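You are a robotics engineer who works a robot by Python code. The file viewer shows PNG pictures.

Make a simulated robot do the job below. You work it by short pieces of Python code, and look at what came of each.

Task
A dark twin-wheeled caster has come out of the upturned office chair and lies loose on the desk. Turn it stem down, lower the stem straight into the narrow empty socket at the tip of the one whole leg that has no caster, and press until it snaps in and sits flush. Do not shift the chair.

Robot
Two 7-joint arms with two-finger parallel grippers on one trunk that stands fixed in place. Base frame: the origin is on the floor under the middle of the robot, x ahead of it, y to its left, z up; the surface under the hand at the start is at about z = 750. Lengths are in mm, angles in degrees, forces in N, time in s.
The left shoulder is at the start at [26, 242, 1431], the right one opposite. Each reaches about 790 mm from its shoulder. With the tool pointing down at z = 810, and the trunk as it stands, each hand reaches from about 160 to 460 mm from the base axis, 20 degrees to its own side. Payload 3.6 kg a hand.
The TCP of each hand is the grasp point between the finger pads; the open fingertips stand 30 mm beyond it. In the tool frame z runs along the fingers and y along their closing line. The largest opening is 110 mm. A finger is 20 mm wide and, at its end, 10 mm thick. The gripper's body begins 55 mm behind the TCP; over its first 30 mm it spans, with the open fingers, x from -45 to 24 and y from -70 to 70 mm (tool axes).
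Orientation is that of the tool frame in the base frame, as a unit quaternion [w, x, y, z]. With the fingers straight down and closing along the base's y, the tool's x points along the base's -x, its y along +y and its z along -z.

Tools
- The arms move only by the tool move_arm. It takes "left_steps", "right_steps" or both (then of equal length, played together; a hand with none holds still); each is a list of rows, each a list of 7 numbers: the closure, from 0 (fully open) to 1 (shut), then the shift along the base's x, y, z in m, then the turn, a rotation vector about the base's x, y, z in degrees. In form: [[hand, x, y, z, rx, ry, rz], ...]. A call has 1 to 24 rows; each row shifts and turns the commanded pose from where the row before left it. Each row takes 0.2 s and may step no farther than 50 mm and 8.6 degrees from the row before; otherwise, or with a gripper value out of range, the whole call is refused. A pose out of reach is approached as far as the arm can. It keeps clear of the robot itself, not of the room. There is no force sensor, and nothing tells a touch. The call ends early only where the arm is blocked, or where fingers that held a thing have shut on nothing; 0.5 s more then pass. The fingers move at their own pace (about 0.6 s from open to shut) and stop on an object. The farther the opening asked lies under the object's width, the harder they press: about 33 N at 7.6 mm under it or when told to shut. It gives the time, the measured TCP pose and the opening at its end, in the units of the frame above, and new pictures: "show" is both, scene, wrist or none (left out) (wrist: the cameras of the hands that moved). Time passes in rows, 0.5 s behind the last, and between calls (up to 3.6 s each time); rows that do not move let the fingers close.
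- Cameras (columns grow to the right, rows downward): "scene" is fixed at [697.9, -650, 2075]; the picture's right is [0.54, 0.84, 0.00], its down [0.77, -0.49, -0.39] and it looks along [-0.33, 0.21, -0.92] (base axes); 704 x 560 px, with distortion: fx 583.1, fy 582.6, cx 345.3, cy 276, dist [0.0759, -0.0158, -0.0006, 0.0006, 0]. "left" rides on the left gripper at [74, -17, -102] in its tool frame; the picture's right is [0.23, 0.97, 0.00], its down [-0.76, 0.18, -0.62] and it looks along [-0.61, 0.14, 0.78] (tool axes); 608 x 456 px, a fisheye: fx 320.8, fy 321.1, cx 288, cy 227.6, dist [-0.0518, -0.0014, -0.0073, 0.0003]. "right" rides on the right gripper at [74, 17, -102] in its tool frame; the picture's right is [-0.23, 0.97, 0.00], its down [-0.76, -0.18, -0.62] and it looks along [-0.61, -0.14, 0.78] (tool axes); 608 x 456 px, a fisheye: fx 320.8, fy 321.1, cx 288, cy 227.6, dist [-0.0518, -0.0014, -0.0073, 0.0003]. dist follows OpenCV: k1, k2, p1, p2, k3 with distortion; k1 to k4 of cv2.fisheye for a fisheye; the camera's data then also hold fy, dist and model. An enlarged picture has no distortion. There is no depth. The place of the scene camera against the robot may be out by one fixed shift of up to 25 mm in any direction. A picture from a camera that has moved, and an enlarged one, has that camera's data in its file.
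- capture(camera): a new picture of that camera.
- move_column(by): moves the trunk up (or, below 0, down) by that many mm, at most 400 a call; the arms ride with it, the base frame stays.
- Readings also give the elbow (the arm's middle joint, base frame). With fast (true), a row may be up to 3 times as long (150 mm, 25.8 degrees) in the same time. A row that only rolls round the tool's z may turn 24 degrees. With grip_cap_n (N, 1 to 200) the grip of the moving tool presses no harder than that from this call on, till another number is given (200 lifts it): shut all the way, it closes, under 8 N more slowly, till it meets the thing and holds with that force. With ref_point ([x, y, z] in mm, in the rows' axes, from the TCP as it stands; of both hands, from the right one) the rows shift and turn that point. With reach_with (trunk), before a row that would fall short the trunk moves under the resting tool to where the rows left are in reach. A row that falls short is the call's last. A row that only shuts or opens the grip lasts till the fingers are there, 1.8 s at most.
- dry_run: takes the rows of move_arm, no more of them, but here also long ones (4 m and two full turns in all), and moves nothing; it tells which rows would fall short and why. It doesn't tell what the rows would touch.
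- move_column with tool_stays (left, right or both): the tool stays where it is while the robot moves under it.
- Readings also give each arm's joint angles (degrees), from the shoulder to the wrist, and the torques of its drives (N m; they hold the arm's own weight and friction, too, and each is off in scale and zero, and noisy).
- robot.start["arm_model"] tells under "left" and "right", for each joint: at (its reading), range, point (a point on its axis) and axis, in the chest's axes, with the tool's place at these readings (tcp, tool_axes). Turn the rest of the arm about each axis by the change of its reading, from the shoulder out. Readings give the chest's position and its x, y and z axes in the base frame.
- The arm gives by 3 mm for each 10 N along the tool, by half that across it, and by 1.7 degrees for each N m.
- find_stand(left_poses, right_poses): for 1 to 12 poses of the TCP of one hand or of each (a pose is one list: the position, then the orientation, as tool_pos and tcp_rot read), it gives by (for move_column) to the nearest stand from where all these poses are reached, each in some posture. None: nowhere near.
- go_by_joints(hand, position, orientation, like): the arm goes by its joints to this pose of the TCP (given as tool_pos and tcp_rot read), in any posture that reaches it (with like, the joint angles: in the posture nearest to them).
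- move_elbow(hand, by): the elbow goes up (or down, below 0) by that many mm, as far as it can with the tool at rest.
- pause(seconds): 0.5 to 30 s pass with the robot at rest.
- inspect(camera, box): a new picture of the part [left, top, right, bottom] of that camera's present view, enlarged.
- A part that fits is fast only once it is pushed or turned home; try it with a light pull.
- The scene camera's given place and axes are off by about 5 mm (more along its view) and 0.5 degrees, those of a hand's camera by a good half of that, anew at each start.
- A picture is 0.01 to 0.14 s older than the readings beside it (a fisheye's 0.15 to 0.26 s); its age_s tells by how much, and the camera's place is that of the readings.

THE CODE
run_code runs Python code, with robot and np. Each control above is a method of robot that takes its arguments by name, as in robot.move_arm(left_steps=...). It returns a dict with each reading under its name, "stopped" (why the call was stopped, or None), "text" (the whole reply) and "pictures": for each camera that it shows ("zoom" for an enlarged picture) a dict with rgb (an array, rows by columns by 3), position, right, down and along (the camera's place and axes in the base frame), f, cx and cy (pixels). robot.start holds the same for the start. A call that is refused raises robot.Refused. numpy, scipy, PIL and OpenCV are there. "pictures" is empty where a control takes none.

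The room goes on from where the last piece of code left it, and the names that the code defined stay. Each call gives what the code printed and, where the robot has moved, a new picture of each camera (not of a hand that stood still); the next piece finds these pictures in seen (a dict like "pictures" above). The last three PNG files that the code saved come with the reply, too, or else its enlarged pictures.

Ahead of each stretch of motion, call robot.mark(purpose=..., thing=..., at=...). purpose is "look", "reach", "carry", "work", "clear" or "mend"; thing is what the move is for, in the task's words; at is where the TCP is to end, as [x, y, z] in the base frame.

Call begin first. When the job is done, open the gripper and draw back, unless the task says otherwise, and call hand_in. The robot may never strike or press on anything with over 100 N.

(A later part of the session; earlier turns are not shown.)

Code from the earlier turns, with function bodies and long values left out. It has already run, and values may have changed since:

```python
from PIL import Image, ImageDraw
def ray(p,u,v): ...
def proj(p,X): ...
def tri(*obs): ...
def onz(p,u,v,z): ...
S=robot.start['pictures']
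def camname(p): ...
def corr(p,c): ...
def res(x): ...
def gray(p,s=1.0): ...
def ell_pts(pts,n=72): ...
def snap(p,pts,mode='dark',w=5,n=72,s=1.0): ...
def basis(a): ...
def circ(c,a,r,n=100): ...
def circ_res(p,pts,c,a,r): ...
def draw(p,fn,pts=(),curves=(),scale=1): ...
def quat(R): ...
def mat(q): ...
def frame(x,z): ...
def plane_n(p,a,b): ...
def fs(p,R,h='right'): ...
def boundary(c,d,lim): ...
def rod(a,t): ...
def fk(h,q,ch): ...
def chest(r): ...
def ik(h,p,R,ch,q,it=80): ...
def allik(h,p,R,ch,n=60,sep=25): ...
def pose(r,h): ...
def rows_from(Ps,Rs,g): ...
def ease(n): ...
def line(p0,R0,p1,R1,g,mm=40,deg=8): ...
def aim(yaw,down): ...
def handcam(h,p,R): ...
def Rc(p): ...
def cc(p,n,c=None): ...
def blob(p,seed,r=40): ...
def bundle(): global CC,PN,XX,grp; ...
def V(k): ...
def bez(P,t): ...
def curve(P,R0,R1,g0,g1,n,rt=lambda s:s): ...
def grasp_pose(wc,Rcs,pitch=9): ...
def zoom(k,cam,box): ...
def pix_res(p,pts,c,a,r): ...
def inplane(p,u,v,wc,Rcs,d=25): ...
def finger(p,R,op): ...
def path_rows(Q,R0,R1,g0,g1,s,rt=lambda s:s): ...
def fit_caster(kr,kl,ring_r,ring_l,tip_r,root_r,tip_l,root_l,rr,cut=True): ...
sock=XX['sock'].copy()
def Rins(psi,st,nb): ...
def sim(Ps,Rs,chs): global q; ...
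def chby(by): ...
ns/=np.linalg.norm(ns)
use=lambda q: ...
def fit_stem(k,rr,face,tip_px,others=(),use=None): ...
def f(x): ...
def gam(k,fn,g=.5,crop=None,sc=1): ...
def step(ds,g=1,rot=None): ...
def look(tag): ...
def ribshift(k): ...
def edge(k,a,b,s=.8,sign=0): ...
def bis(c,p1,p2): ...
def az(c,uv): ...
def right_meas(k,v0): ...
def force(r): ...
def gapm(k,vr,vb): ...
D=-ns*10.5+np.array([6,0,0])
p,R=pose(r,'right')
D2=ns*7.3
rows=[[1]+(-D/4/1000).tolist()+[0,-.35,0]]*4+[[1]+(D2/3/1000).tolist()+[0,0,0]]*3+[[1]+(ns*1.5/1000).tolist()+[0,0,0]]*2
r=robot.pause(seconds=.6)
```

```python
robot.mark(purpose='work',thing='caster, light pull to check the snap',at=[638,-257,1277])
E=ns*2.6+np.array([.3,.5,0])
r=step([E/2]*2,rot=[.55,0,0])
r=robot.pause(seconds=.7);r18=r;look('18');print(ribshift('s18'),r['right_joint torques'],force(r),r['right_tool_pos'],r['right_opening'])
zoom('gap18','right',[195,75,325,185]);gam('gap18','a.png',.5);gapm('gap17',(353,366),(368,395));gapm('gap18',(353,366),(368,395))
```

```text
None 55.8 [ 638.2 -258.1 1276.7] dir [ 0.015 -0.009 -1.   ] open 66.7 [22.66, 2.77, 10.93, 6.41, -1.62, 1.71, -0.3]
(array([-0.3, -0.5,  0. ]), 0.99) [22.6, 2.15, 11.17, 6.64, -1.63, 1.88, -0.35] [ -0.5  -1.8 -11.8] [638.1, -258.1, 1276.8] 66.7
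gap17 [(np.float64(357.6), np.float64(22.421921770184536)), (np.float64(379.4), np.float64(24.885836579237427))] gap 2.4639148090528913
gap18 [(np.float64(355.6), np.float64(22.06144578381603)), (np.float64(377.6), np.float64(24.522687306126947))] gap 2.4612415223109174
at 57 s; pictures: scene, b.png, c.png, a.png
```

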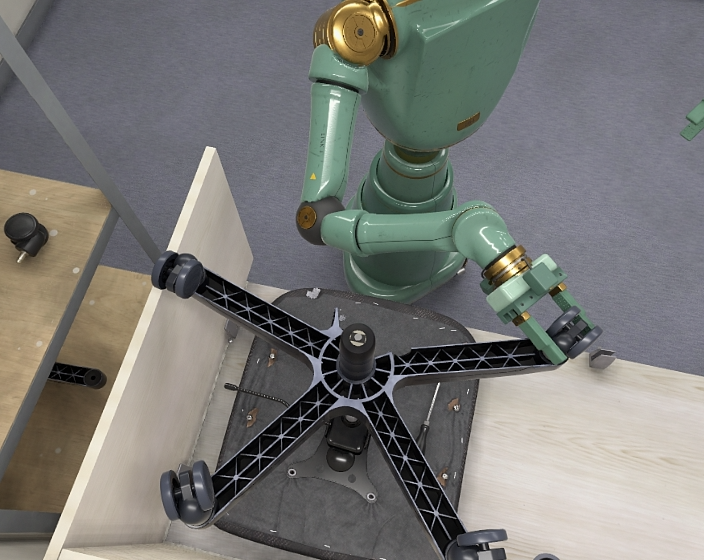

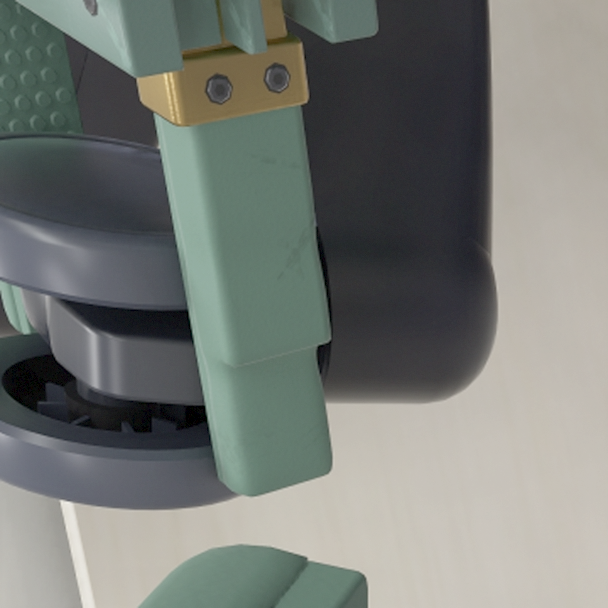

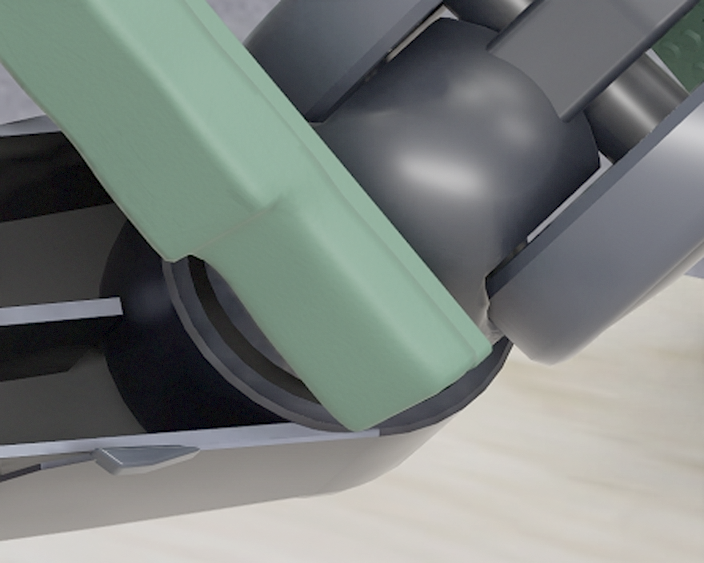

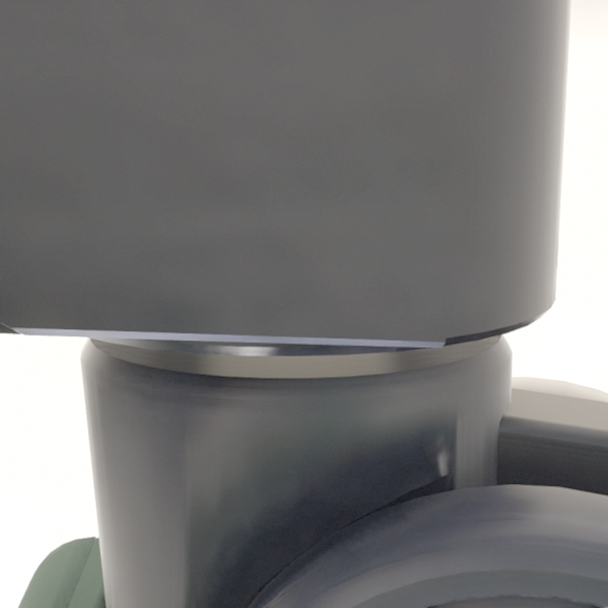

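```python
p,R=pose(r,'right')
back=np.array([-100,-5,29.])
rows=[[1]+(-ns*2.7/1000).tolist()+[0,0,0]]*2+[[.3,0,0,0,0,0,0]]
w=np.diff(ease(7));gs=[.1,0,0,0,0,0,0]
rows+=[[g]+(back*x/1000).tolist()+[0,0,0] for g,x in zip(gs,w)]
t=robot.dry_run(right_steps=rows)['text'];print(t)
if t.startswith('every'):
    robot.mark(purpose='clear',thing='caster',at=(p+back).tolist())
    r=robot.move_arm(right_steps=rows);print(r['stopped'])
    r=robot.pause(seconds=1.0);print(r['text'])
    c=robot.capture(camera='right')['pictures']['right'];u,v=proj(cc(c,'right'),sock+ns*20)[0];print(u,v)
    zoom('fin_r','right',[u-85,0,u+85,170]);gam('fin_r','a.png',.6)
    zoom('fin_ref','right',[0,30,120,170]);gam('fin_ref','b.png',.6)
    zoom('s19','scene',[525,328,585,376]);print(ribshift('s19'))
    sc=robot.capture(camera='scene')['pictures']['scene']['rgb']
    Image.fromarray(np.clip(np.abs(sc.astype(int)-S['scene']['rgb'])*3,0,255).astype(np.uint8)).save('c.png')
```

```text
every row is in reach
None
clock: 60.2
left_tool_pos: [481.1, 134.8, 1324.2]
left_tcp_rot: [0.031, -0.062, 0.883, -0.463]
left_opening: 110.0
left_joint angles: [80.7, 47.2, -52.3, 98.4, -90.0, 85.5, -146.4]
left_joint torques: [14.5, 0.07, 7.38, -0.44, 0.48, -0.52, -0.06]
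left_elbow: [265.9, 453.9, 1292.8]
right_tool_pos: [536.3, -261.4, 1304.2]
right_tcp_rot: [0.655, -0.133, 0.742, -0.062]
right_opening: 109.9
right_joint angles: [43.1, 49.7, -27.7, 128.9, 36.7, -76.5, 53.9]
right_joint torques: [11.3, 4.17, 6.79, 1.75, -0.55, 0.3, -0.13]
right_elbow: [193.8, -470.8, 1179.5]
trunk travel left (down, up): [-439.0, 324.0]
chest position: [19.0, 0.5, 1325.8]
chest axes: [[0.9986, 0.0, -0.0522], [0.0, 1.0, 0.0], [0.0522, 0.0, 0.9986]]
263.6902935653302 83.52003506567718
(array([-0.4,  0.3,  0. ]), 0.99)
at 60 s; pictures: scene, right, a.png, b.png, c.png
```

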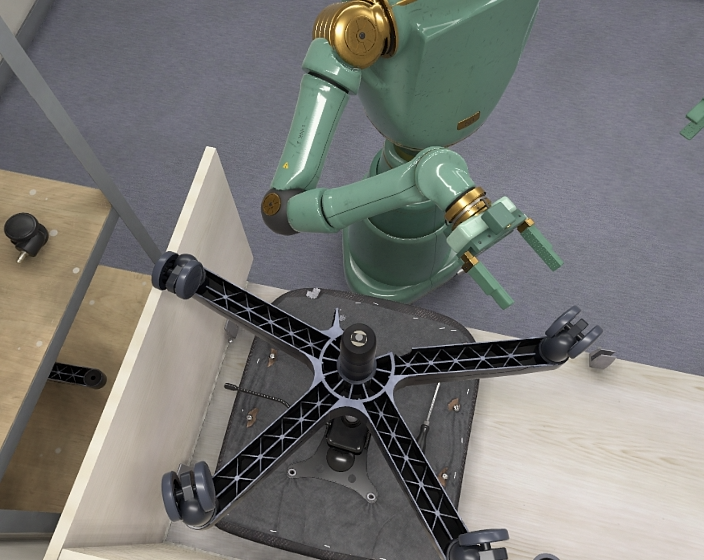

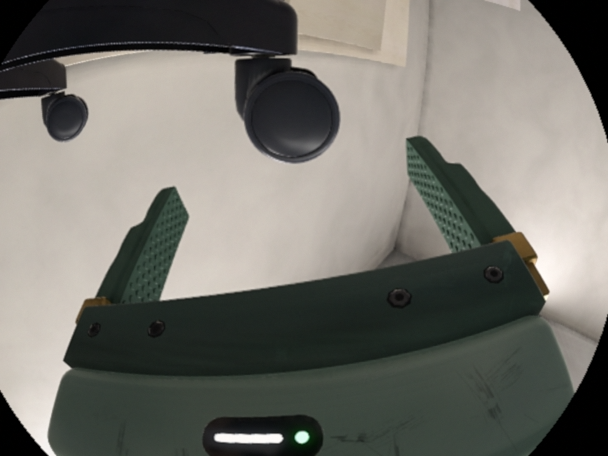

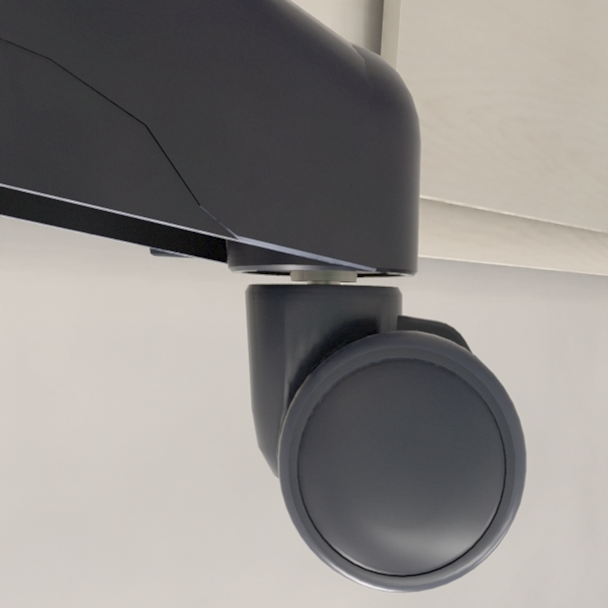

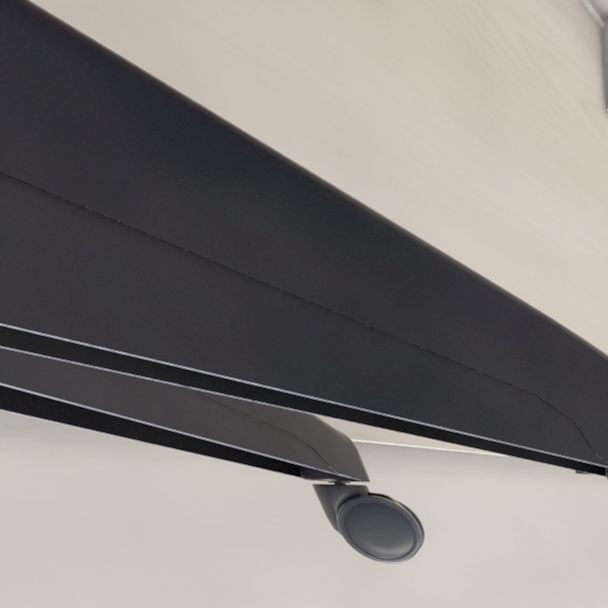

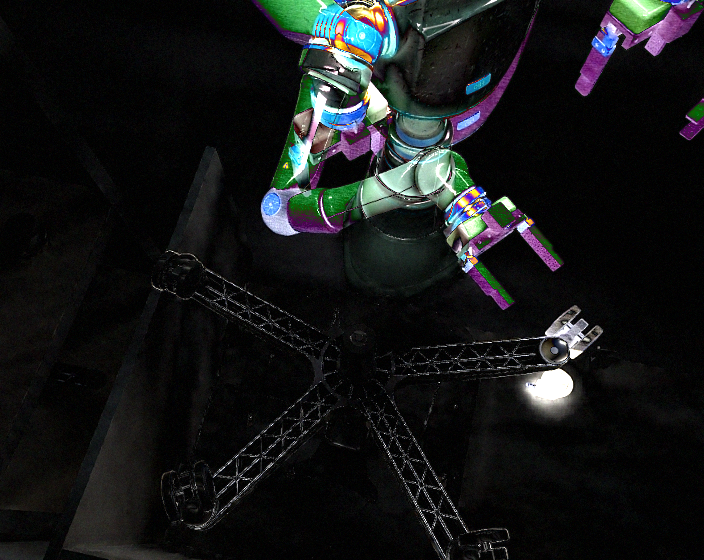

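```python
zoom('f1','right',[226,25,304,85]);gam('f1','a.png',.6)
zoom('f2','right',[36,78,76,112]);gam('f2','b.png',.6)
```

```text
at 60 s; pictures: a.png, b.png
```

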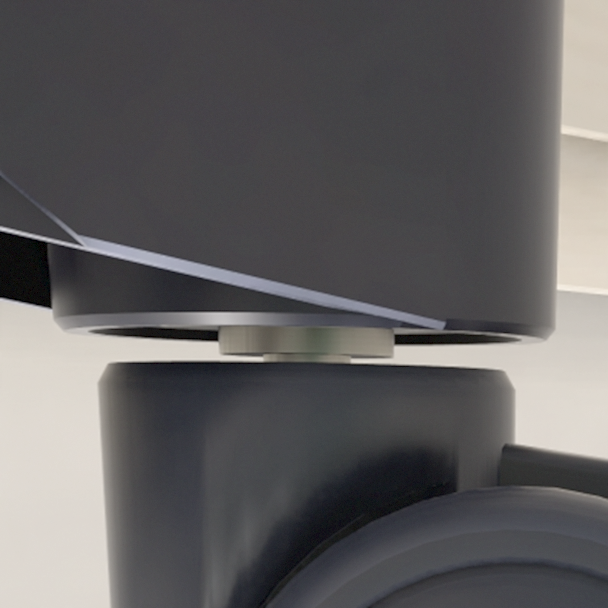

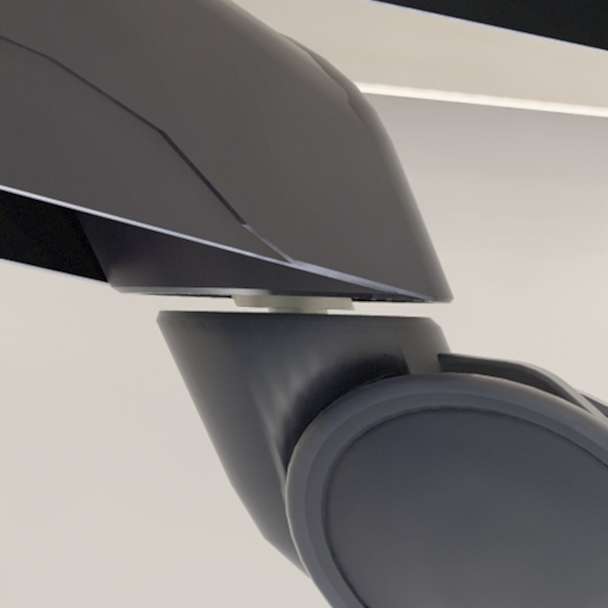

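Request:
hand_in()

```text
Handed in.
```

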